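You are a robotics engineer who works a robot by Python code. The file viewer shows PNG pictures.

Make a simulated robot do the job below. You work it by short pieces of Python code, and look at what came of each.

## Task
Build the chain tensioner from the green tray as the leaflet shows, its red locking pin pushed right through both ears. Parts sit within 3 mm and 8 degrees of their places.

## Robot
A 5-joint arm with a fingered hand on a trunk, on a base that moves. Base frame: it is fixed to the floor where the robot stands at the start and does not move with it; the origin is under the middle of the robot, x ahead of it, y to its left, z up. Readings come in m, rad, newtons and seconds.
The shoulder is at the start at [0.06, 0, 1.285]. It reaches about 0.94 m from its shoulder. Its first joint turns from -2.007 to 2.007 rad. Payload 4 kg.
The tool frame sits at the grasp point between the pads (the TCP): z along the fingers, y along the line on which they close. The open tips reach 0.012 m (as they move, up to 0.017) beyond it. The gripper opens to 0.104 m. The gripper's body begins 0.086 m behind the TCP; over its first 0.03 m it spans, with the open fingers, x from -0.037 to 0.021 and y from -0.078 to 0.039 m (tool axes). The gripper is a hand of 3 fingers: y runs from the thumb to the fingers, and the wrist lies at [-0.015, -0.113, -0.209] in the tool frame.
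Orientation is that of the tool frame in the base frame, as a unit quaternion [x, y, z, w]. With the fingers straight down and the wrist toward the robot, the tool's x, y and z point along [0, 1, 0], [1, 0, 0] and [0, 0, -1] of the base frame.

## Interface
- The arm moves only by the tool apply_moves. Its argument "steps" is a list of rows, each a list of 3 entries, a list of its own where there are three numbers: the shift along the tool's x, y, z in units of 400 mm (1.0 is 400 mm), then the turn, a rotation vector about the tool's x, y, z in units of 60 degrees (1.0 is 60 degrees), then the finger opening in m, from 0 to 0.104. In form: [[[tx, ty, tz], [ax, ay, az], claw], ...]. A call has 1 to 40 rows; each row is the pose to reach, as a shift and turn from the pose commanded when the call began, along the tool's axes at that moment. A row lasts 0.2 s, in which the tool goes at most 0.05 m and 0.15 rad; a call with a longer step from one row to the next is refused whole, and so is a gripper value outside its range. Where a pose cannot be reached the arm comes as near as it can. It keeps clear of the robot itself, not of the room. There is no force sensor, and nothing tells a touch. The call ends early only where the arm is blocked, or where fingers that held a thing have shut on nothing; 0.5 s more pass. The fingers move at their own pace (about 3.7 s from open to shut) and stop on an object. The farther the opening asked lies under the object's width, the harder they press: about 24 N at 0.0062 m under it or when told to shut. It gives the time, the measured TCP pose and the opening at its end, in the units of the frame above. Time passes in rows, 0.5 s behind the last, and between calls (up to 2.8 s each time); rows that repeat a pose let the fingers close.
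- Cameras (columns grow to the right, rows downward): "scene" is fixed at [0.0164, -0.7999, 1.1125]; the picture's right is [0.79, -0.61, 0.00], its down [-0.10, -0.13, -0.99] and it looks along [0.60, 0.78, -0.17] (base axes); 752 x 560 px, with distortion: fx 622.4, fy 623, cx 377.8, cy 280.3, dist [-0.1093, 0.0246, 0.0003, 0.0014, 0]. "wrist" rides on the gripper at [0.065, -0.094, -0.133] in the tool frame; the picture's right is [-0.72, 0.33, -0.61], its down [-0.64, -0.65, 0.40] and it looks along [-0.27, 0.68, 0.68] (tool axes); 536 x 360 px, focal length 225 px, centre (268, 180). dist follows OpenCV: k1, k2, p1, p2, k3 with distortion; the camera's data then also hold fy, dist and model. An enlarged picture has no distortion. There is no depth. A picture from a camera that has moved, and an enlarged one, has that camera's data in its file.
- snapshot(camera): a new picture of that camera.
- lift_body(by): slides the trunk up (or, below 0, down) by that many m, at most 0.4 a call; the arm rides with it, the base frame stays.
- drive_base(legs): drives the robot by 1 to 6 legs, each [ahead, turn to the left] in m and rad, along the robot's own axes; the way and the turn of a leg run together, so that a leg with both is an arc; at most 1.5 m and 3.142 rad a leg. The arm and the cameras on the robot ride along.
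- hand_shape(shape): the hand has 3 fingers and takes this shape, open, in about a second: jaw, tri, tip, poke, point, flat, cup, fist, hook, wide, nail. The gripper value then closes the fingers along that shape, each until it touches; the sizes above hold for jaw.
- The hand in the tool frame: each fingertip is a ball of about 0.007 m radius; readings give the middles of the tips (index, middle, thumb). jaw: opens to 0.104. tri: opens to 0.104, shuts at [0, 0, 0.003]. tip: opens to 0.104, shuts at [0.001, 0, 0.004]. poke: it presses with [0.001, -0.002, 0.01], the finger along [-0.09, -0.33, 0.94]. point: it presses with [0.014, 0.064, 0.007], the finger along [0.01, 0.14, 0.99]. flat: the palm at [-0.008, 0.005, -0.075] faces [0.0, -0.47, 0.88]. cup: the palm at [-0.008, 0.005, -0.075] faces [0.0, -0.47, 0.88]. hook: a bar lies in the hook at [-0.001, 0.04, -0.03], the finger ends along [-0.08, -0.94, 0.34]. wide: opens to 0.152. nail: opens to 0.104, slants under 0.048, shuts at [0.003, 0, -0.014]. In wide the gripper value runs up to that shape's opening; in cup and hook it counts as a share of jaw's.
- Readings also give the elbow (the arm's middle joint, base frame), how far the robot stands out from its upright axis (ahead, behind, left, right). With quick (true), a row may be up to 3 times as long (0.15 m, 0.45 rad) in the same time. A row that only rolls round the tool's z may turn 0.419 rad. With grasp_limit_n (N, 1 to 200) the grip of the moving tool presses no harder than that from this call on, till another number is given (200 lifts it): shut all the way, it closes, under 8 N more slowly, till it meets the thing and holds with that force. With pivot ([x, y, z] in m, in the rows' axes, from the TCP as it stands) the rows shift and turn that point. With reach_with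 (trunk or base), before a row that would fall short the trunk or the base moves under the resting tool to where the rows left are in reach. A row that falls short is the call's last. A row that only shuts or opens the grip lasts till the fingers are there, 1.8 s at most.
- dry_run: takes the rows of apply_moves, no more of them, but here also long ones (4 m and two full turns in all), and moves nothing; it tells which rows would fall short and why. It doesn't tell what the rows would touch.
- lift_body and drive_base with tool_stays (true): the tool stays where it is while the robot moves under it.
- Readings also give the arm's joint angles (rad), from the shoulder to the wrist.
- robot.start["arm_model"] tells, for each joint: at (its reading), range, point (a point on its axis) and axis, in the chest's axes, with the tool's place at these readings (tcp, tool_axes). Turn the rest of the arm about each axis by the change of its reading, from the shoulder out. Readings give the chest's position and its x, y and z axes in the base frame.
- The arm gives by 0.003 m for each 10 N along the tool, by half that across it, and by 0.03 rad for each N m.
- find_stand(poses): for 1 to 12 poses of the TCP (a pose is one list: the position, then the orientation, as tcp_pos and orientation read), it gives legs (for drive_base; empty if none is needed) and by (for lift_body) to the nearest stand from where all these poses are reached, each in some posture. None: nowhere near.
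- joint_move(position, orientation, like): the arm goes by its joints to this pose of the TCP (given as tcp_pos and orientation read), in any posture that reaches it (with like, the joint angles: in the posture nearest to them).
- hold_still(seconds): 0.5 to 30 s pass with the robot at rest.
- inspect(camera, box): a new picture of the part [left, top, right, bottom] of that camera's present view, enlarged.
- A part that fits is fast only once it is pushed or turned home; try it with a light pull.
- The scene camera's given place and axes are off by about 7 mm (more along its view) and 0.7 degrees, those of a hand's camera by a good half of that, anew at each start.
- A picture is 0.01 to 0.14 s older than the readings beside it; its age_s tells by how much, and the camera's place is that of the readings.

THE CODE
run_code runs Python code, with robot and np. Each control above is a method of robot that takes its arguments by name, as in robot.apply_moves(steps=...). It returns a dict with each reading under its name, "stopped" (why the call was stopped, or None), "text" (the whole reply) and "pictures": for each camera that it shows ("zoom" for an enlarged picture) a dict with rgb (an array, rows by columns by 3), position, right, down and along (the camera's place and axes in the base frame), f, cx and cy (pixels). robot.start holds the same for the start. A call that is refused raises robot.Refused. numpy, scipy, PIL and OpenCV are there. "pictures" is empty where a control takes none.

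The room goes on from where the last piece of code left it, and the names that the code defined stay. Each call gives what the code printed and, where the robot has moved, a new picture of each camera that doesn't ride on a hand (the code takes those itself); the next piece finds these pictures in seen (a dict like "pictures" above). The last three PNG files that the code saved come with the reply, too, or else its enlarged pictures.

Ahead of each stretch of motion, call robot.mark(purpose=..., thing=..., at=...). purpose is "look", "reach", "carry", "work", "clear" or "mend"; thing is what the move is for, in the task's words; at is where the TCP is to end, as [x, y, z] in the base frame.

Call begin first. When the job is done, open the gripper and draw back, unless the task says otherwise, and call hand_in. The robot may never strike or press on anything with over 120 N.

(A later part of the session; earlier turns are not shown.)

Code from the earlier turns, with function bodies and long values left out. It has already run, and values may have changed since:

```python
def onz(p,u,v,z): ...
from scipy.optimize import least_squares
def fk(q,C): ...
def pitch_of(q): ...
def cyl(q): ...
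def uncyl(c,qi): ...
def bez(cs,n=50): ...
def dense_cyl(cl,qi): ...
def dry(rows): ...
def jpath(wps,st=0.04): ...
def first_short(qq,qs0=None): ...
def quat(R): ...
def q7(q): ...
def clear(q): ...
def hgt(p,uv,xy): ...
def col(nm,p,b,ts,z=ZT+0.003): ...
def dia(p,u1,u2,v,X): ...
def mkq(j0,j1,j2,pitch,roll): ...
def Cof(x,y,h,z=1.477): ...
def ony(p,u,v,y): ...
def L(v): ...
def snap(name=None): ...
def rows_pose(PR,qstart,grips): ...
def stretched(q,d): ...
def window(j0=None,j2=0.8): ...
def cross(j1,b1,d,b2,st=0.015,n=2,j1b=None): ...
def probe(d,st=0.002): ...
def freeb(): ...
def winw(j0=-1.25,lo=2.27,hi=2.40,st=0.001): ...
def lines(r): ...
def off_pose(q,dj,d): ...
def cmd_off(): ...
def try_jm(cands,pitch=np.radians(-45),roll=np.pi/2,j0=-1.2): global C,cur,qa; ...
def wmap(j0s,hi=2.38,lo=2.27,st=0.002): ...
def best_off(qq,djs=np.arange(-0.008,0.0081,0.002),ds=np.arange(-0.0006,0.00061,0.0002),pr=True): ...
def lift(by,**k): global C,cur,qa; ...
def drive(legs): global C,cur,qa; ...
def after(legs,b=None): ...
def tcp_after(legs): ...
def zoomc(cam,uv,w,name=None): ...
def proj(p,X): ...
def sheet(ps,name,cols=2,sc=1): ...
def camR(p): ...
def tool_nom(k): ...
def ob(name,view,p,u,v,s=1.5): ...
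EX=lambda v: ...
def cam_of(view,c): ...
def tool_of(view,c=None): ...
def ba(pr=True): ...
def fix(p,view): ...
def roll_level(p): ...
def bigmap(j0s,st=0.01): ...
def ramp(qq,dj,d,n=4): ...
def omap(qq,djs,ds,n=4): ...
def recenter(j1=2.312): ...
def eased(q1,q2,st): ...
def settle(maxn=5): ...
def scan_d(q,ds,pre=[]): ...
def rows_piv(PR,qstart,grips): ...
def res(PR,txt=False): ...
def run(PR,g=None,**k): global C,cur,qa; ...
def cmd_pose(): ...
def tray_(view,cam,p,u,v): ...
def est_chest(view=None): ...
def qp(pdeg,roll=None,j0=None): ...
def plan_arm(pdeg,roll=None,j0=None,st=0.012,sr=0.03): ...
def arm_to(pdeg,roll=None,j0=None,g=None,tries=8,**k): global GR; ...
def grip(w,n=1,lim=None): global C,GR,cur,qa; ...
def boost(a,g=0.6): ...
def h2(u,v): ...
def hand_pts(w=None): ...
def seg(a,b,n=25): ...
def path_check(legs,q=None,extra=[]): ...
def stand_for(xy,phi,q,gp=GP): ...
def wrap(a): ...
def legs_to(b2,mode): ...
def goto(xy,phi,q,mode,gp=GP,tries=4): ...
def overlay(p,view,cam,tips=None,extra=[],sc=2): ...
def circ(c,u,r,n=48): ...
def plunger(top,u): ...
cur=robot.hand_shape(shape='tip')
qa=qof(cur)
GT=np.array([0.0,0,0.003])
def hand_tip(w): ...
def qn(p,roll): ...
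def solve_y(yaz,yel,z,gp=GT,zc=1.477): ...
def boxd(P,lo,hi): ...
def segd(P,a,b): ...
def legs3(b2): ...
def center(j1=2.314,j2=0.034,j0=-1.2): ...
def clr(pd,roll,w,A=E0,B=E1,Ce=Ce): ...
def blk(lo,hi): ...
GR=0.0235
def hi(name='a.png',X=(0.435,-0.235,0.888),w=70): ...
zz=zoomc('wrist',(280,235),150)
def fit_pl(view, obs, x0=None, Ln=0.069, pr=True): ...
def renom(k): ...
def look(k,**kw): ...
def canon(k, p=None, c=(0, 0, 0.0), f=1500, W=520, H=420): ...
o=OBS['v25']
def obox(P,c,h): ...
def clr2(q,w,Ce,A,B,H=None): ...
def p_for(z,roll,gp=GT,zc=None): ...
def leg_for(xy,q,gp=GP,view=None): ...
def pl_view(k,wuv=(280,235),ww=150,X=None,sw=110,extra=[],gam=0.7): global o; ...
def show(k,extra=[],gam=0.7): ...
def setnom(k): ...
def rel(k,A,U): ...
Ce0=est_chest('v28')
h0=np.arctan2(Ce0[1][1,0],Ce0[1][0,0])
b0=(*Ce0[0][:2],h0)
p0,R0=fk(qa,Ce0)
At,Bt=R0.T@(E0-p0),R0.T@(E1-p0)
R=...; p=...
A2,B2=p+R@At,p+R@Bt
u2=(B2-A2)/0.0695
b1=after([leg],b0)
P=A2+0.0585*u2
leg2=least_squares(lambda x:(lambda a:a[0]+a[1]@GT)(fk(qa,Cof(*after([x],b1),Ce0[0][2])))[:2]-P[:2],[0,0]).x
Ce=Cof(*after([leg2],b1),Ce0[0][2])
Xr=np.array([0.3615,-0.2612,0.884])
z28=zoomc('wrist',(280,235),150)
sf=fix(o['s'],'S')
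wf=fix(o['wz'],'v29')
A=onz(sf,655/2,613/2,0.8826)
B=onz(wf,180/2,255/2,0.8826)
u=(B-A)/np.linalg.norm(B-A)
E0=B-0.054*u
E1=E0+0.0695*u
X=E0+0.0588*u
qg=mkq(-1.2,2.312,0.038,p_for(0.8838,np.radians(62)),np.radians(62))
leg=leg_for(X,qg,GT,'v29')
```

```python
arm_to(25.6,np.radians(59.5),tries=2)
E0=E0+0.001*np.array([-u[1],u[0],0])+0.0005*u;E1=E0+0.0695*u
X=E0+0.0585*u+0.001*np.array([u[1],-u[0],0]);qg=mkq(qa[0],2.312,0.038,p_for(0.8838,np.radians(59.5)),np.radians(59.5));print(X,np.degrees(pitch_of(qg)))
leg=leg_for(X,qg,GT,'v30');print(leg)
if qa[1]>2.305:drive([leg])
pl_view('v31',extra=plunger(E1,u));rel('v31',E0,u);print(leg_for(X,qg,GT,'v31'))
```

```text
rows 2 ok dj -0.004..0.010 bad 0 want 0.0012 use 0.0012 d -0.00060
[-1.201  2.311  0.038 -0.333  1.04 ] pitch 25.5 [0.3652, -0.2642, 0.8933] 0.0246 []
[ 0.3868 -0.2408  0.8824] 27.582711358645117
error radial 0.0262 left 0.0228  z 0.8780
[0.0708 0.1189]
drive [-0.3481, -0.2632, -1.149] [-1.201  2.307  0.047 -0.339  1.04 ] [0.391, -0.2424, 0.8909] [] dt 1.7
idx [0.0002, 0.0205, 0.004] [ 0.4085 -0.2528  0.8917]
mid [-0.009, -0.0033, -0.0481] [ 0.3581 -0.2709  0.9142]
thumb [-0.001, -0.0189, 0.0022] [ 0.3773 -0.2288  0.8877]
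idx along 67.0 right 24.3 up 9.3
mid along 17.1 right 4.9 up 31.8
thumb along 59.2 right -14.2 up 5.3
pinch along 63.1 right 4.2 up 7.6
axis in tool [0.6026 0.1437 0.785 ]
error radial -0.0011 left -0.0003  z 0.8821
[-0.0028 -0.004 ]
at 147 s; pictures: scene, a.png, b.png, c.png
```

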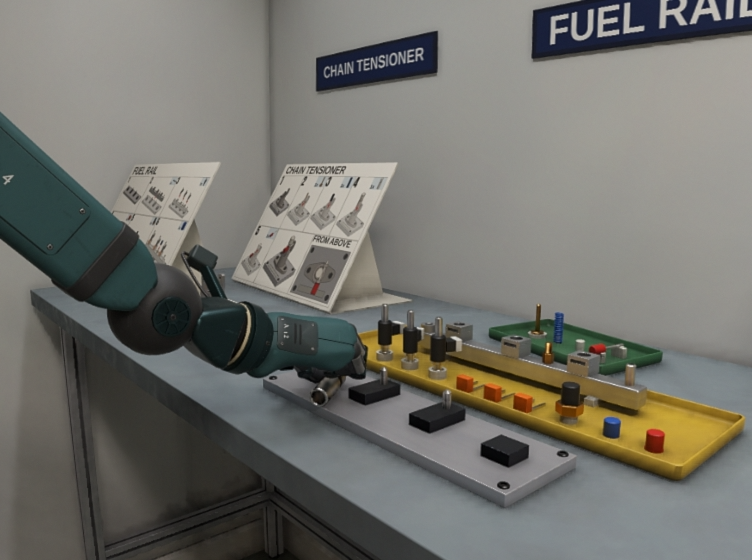

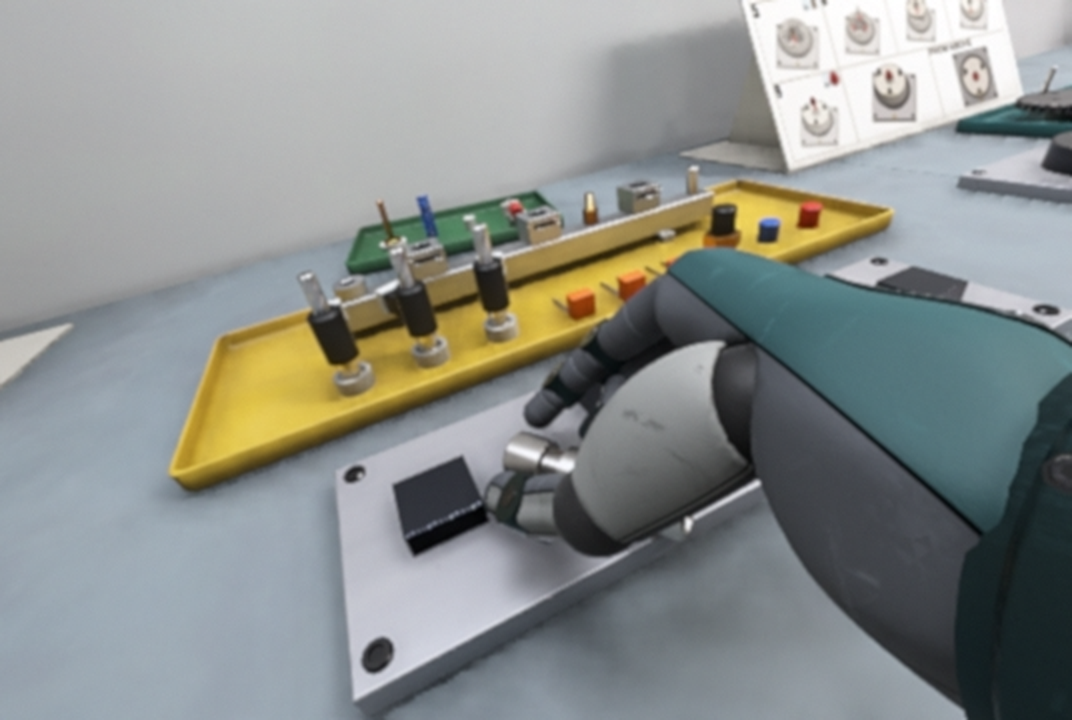

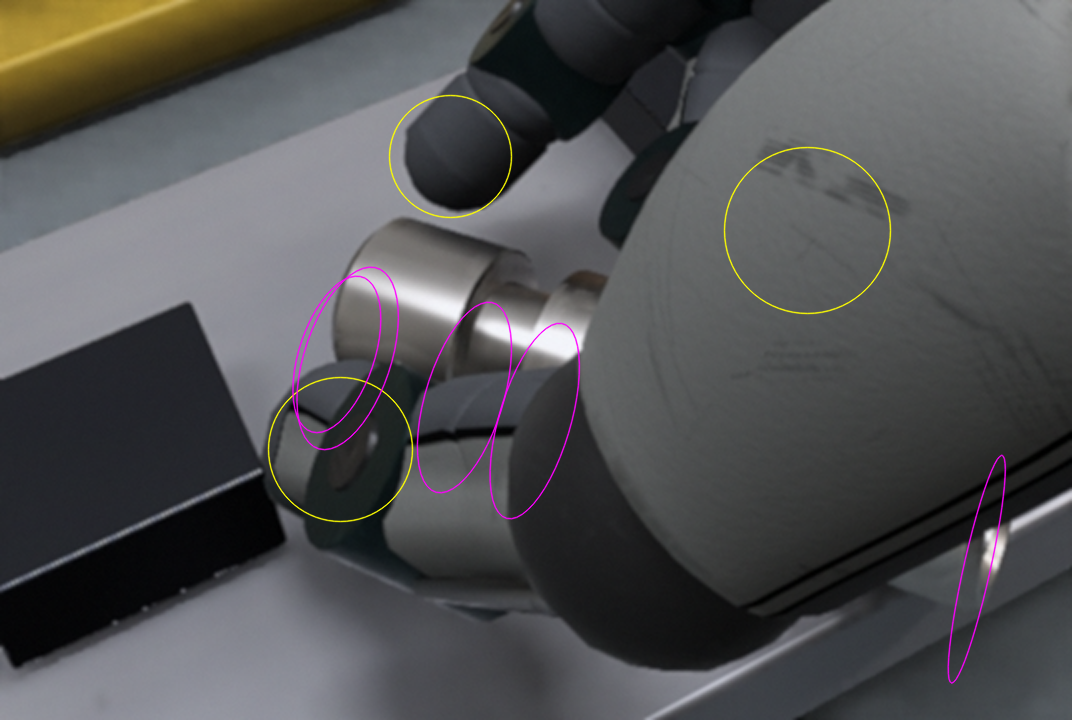

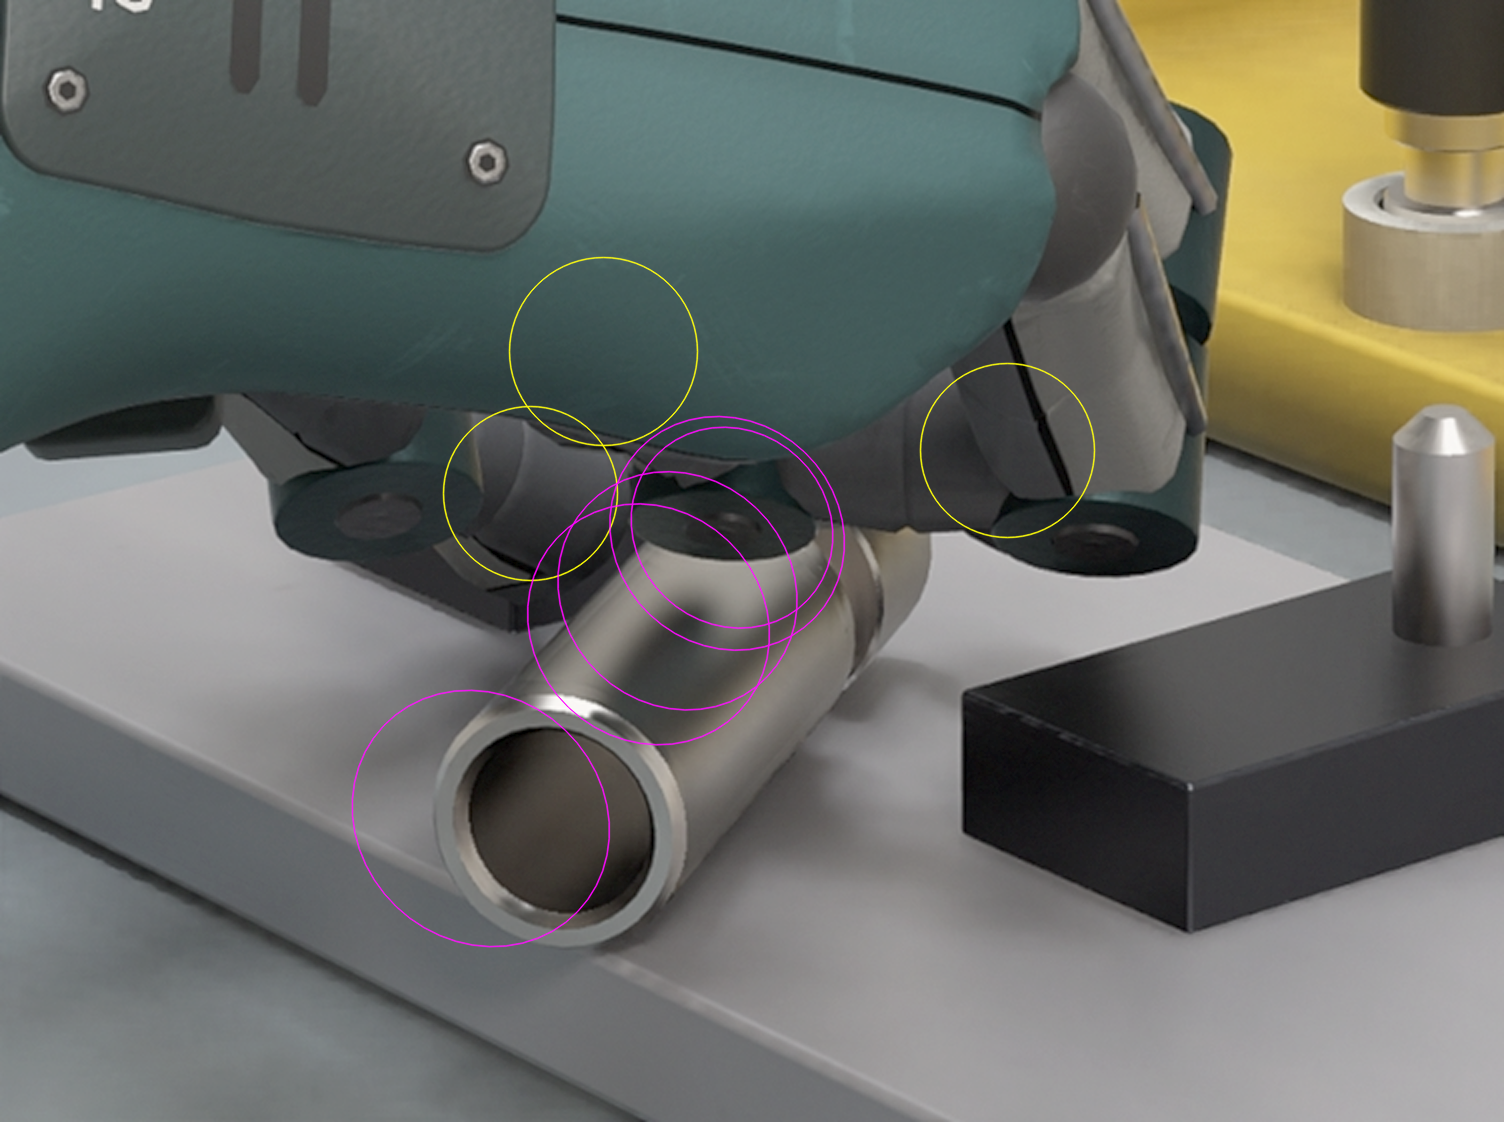

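```python
sf=fix(o['s'],'S');wf=fix(o['wz'],'v31')
A=onz(sf,560/2,825/2,0.8824);B=onz(wf,495/2,338/2,0.8824);print(A,B,np.linalg.norm(B-A),np.degrees(np.arctan2(*(B-A)[1::-1])))
u=(B-A)/np.linalg.norm(B-A);E0=B-0.054*u;E1=E0+0.0695*u;rel('v31',E0,u)
arm_to(27.5,np.radians(59.5),j0=-1.193,tries=2)
pl_view('v32',extra=plunger(E1,u));rel('v32',E0,u)
```

```text
[ 0.3464 -0.283   0.8824] [ 0.3882 -0.2492  0.8824] 0.05373005357986 38.978098125710844
idx along 67.5 right 15.5 up 9.3
mid along 17.0 right -2.0 up 31.8
thumb along 58.3 right -22.6 up 5.3
pinch along 62.9 right -4.4 up 7.6
axis in tool [0.5961 0.1785 0.7828]
  rows 3 ok dj -0.011..0.002 bad 0 want 0.0004 use 0.0000 d -0.00040
[-1.192  2.309  0.04  -0.297  1.037] pitch 27.6 [0.3891, -0.2484, 0.8862] 0.0254 []
idx [0.0002, 0.0205, 0.004] [ 0.4057 -0.2593  0.8845]
mid [-0.009, -0.0033, -0.0481] [ 0.3561 -0.2769  0.9089]
thumb [0.0008, -0.0217, 0.0037] [ 0.374  -0.2316  0.8817]
idx along 61.2 right 18.9 up 2.1
mid along 11.6 right 1.4 up 26.5
thumb along 54.0 right -22.6 up -0.7
pinch along 56.8 right -1.1 up 0.9
axis in tool [0.6215 0.1742 0.7638]
at 148 s; pictures: scene, a.png, b.png, c.png
```

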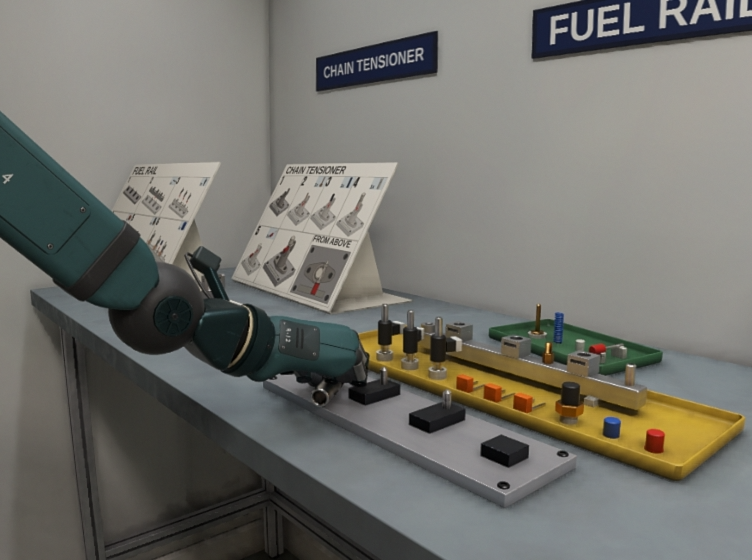

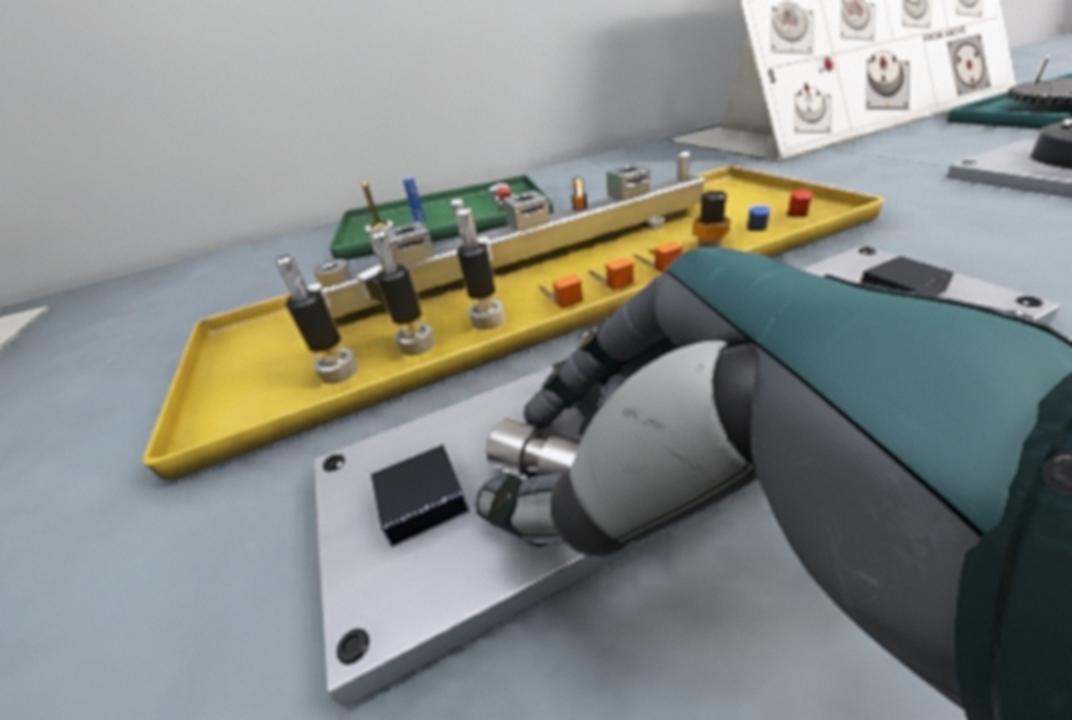

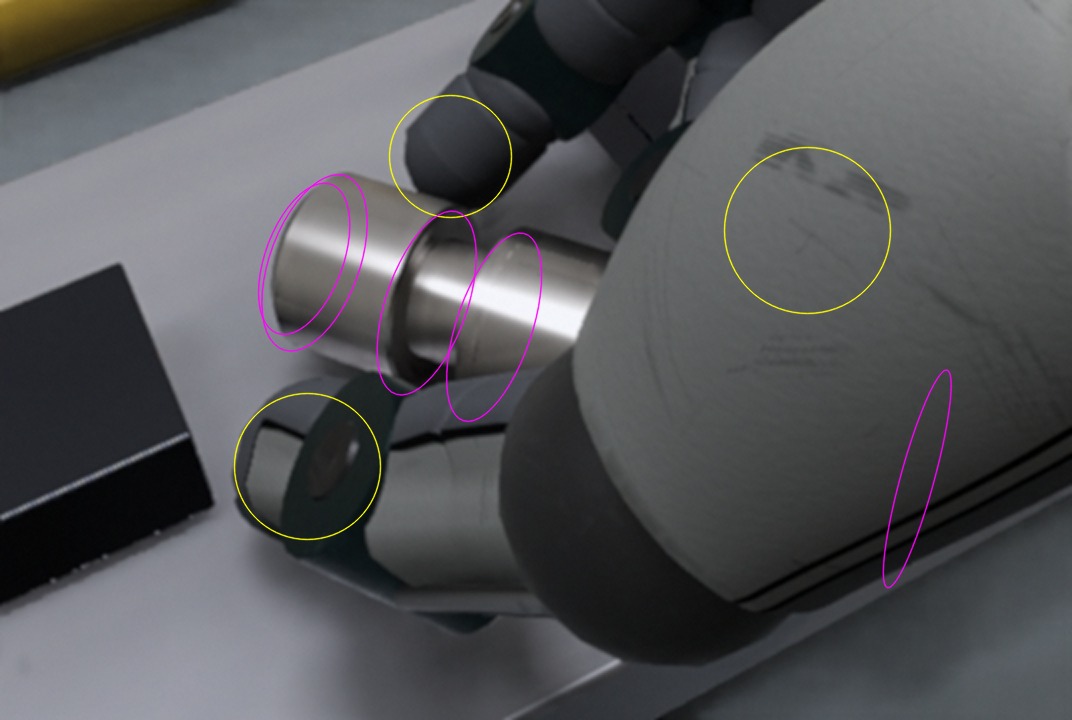

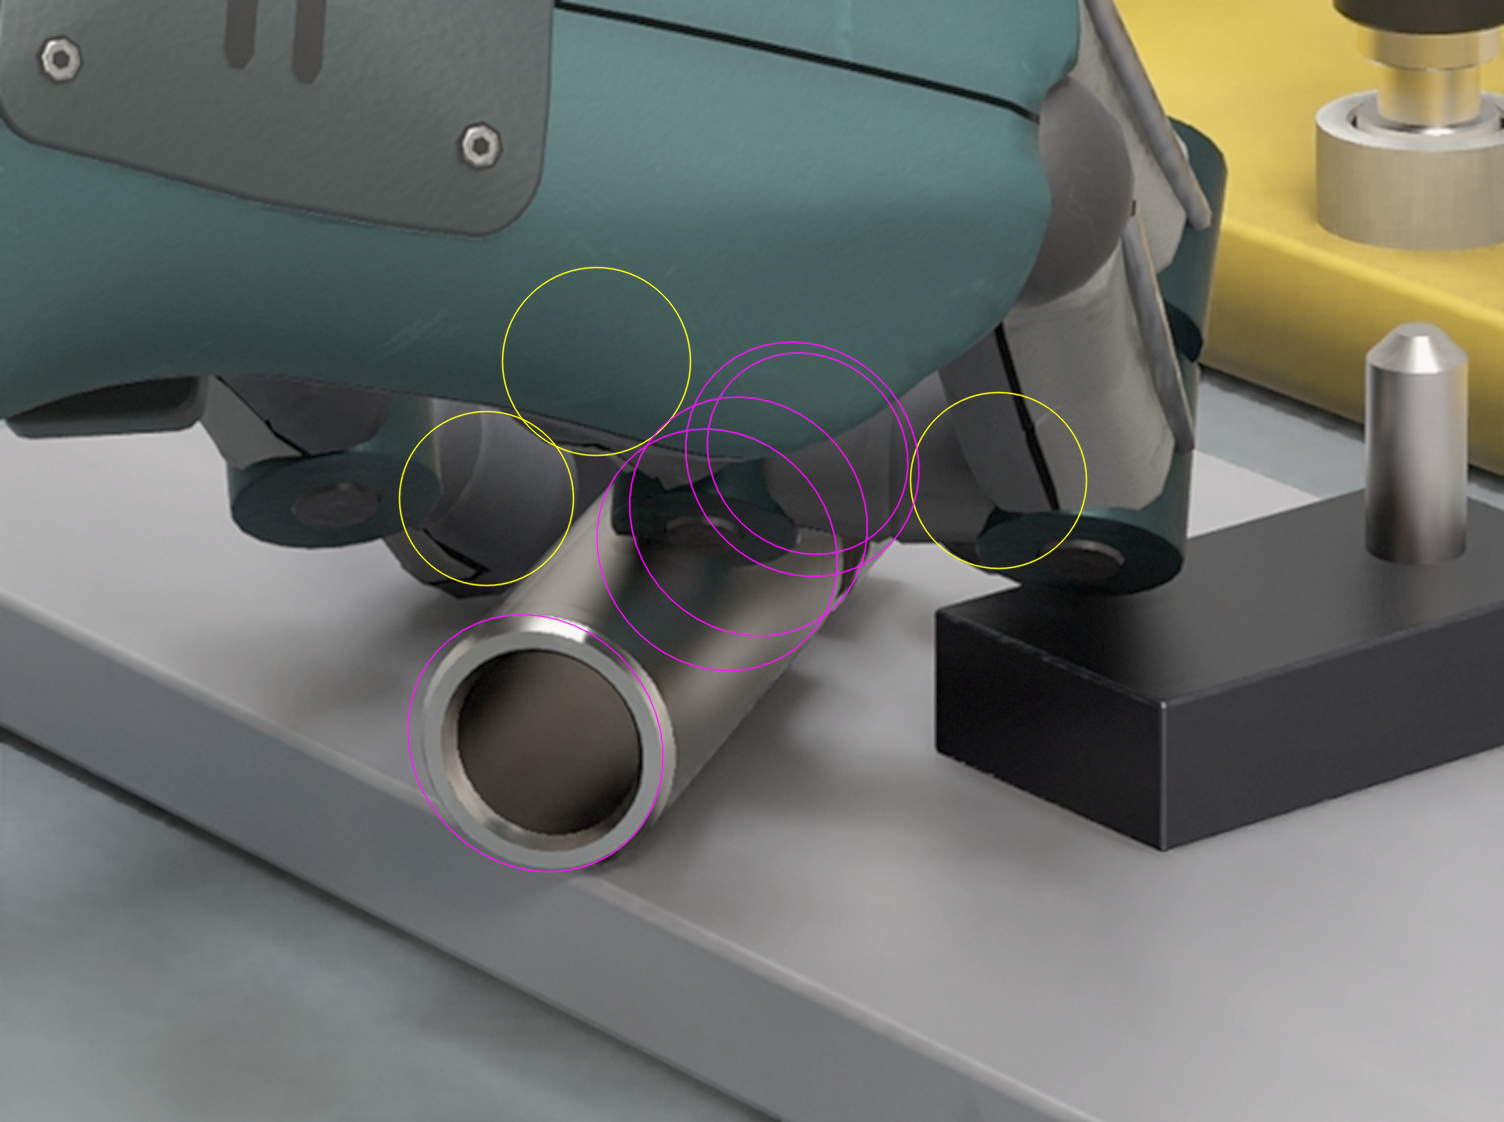

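```python
grip(0.0,4,3)
z32=zoomc('wrist',(280,235),150)
if cur['gripper_width']>0.011:
    arm_to(19.5,np.radians(72),j0=-1.204,tries=2)
pl_view('v33',X=(0.39,-0.255,0.895),sw=120);sheet([canon('v33',z32),canon('v33'),canon('v22',zz),canon('v24')],'a.png',2)
```

```text
grip 0.011 [[-0.0008, 0.0141, 0.0044], [-0.0086, -0.0032, -0.0513], [0.0015, -0.0172, 0.0023]] [-1.192  2.313  0.037 -0.297  1.038] [0.3881, -0.2483, 0.8851] [] 148.9
idx [-0.0008, 0.0141, 0.0044] [ 0.4    -0.2558  0.8816]
mid [-0.0086, -0.0032, -0.0513] [ 0.3538 -0.2788  0.9099]
thumb [0.0015, -0.0172, 0.0023] [ 0.3762 -0.2352  0.8822]
at 149 s; pictures: scene, b.png, c.png, a.png
```

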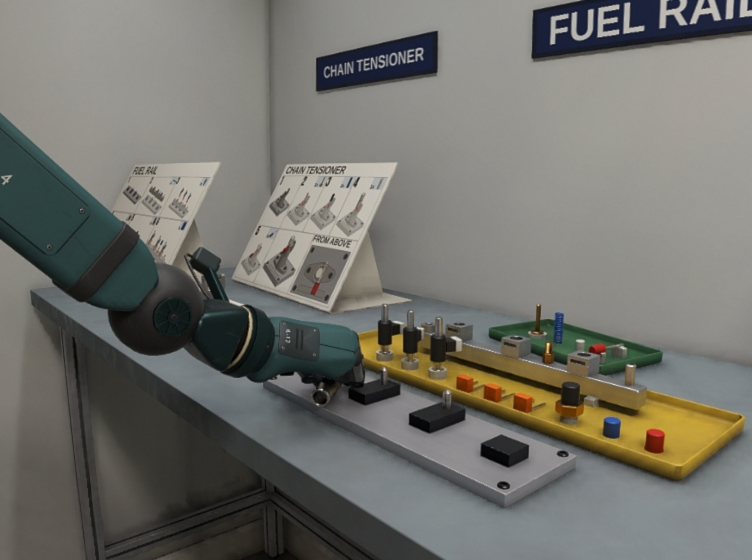

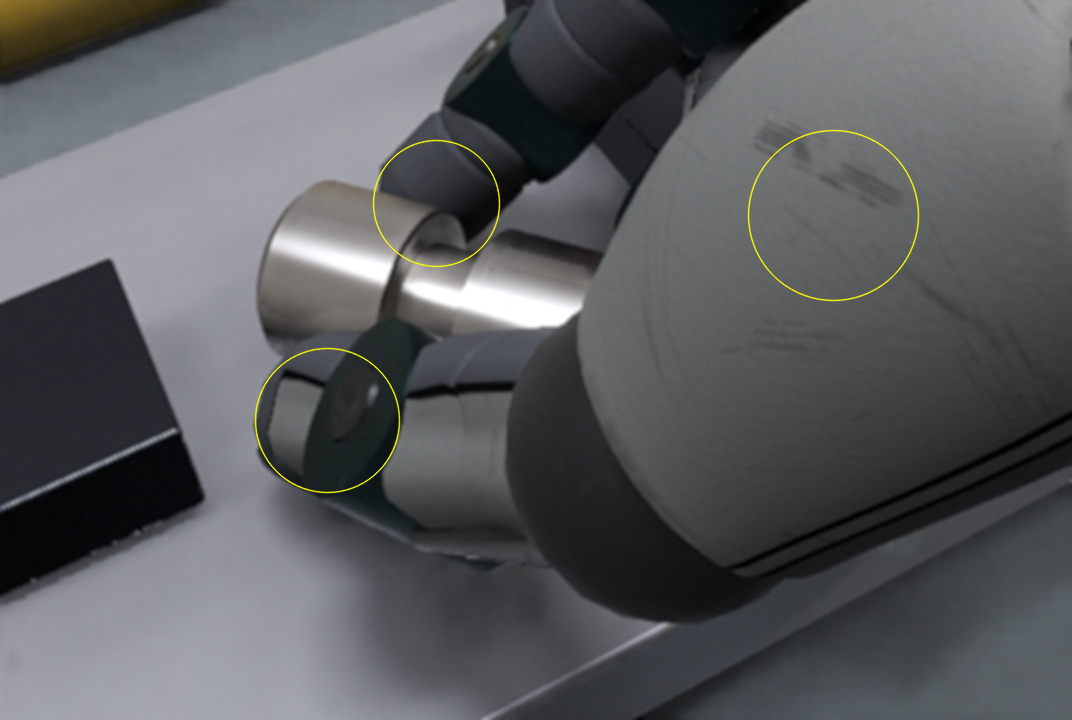

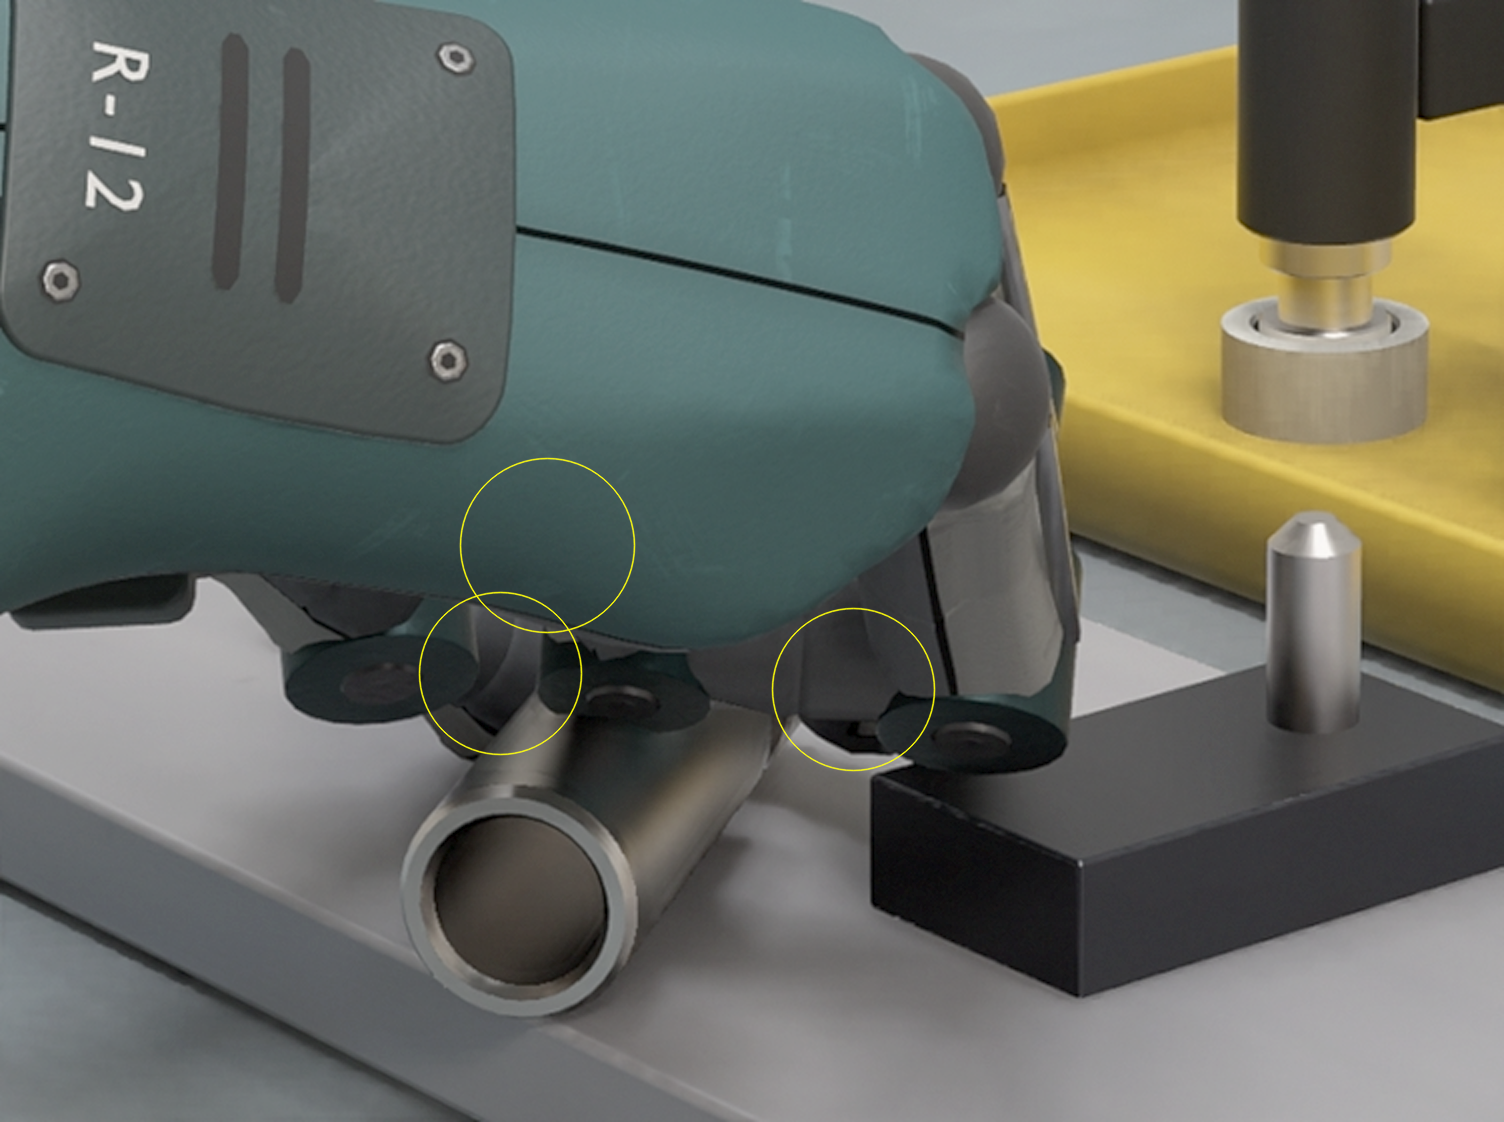

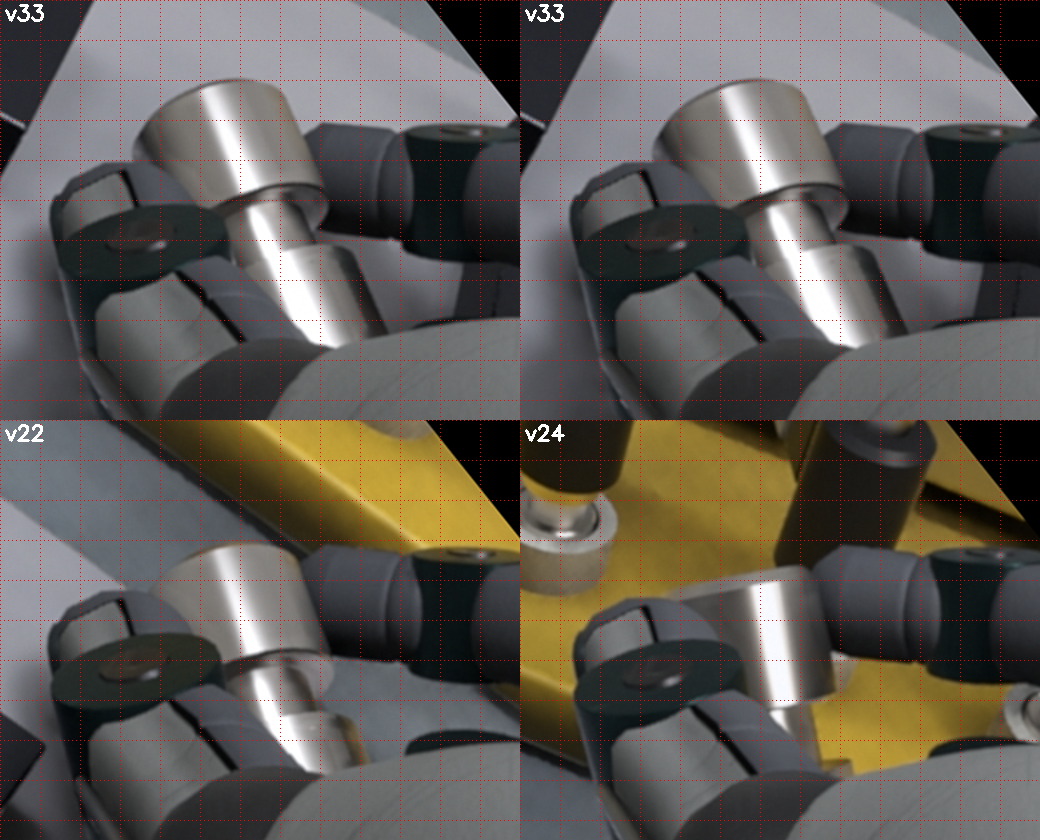

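```python
def arm_to(pdeg,roll=None,j0=None,g=None,tries=8,lim=None,**k):
    global GR
    for i in range(tries):
        PR,n=plan_arm(pdeg,roll,j0,**k)
        if g is not None:GR=g
        run(PR,**({} if lim is None else dict(grasp_limit_n=lim)))
        q2=qp(pdeg,roll,j0)
        if cur['stopped'] and ('left the tool' in cur['text'] or 'nothing' in cur['text']):return False
        if abs(q2[3]-qa[3])<0.008 and abs(q2[4]-qa[4])<0.012:return True
    return False
arm_to(22.5,np.radians(68),j0=-1.2,tries=1,lim=2.5)
pl_view('v34',X=(0.39,-0.255,0.895),sw=120);sheet([canon('v33'),canon('v34'),canon('v23'),canon('v24')],'a.png',2)
```

```text
rows 8 ok dj -0.002..0.003 bad 0 want -0.0005 use 0.0005 d -0.00009
[-1.201  2.32   0.024 -0.38   1.185] pitch 22.5 [0.3972, -0.2412, 0.9076] 0.0105 []
idx [0.0013, 0.0143, 0.0057] [ 0.411  -0.2471  0.9074]
mid [-0.0086, -0.0028, -0.053] [ 0.3591 -0.2737  0.9283]
thumb [-0.0005, -0.0171, 0.003] [ 0.3864 -0.2273  0.9058]
at 151 s; pictures: scene, b.png, c.png, a.png
```

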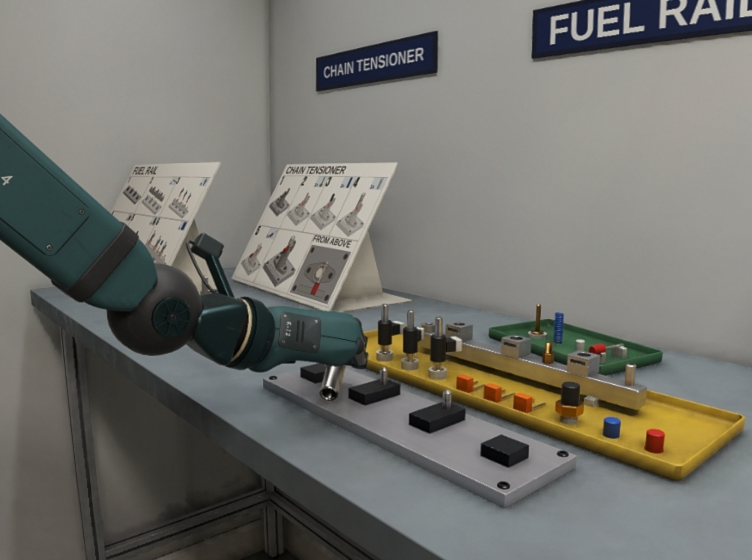

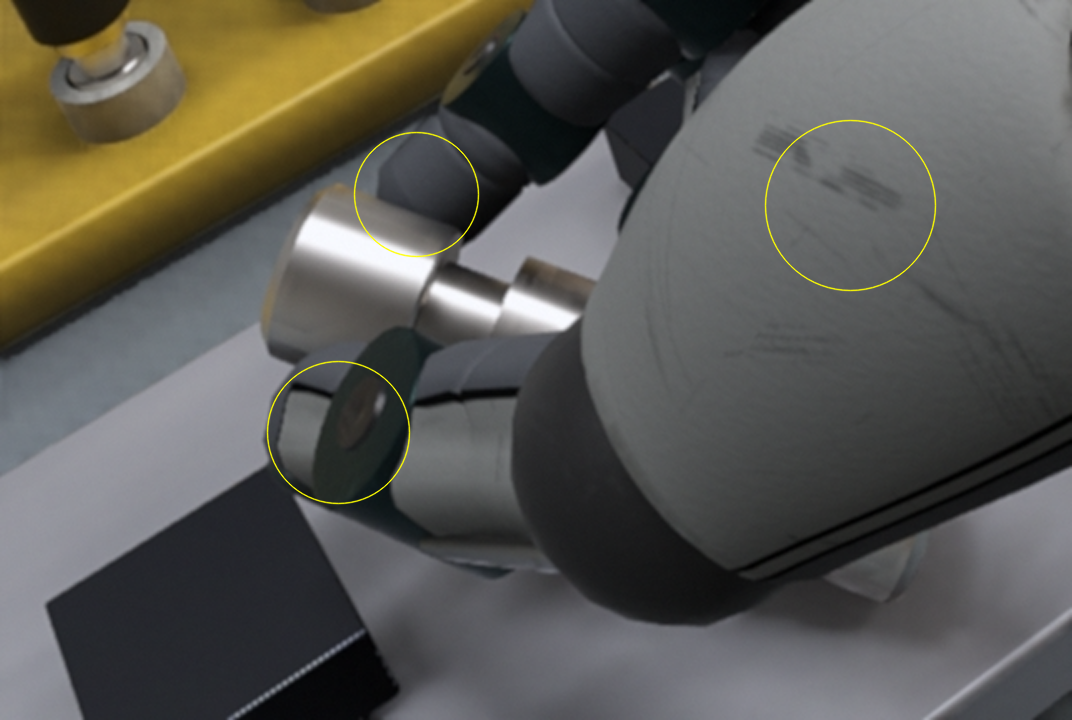

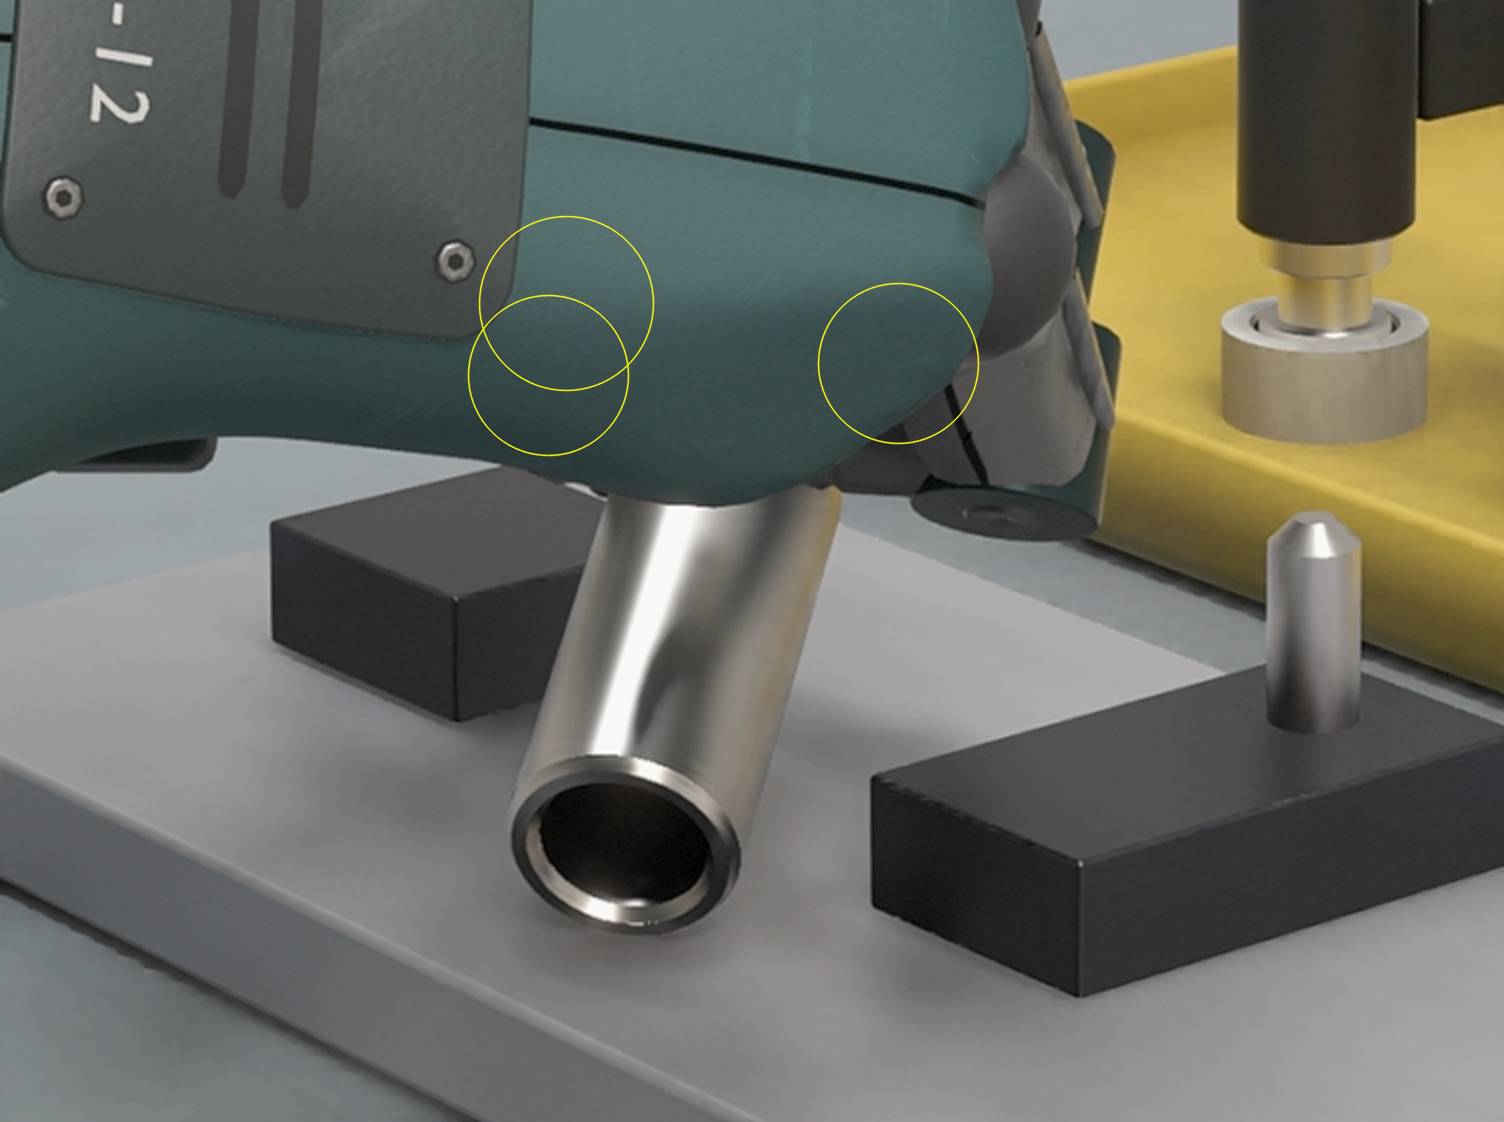

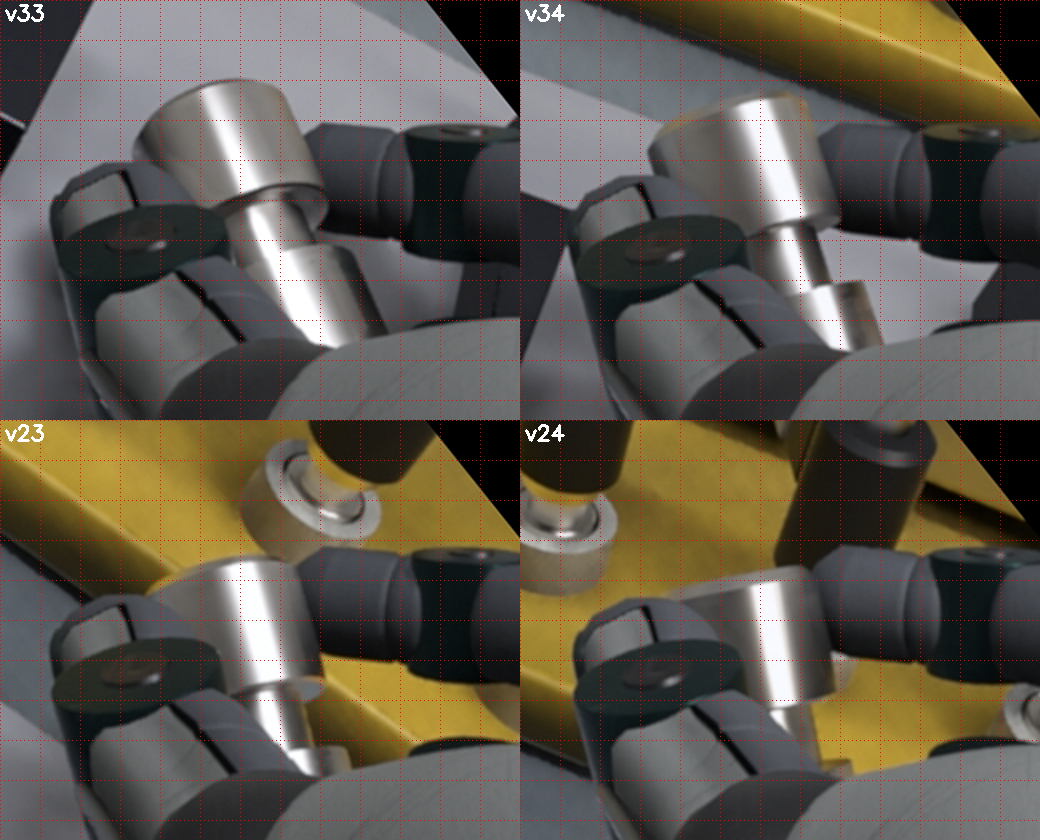

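```python
arm_to(18.9,np.radians(75),j0=-1.202,tries=1)
pl_view('v35',X=(0.39,-0.255,0.895),sw=120);sheet([canon('v33'),canon('v34'),canon('v35'),canon('v24')],'a.png',2)
```

```text
rows 6 ok dj -0.002..0.008 bad 0 want -0.0009 use 0.0010 d 0.00020
[-1.203  2.314  0.038 -0.452  1.311] pitch 18.9 [0.4041, -0.241, 0.9248] 0.0104 []
idx [0.0009, 0.0134, 0.0052] [ 0.4165 -0.247   0.9247]
mid [-0.0086, -0.0028, -0.053] [ 0.3635 -0.2738  0.9395]
thumb [-0.0005, -0.0171, 0.003] [ 0.3939 -0.2263  0.9243]
at 153 s; pictures: scene, b.png, c.png, a.png
```

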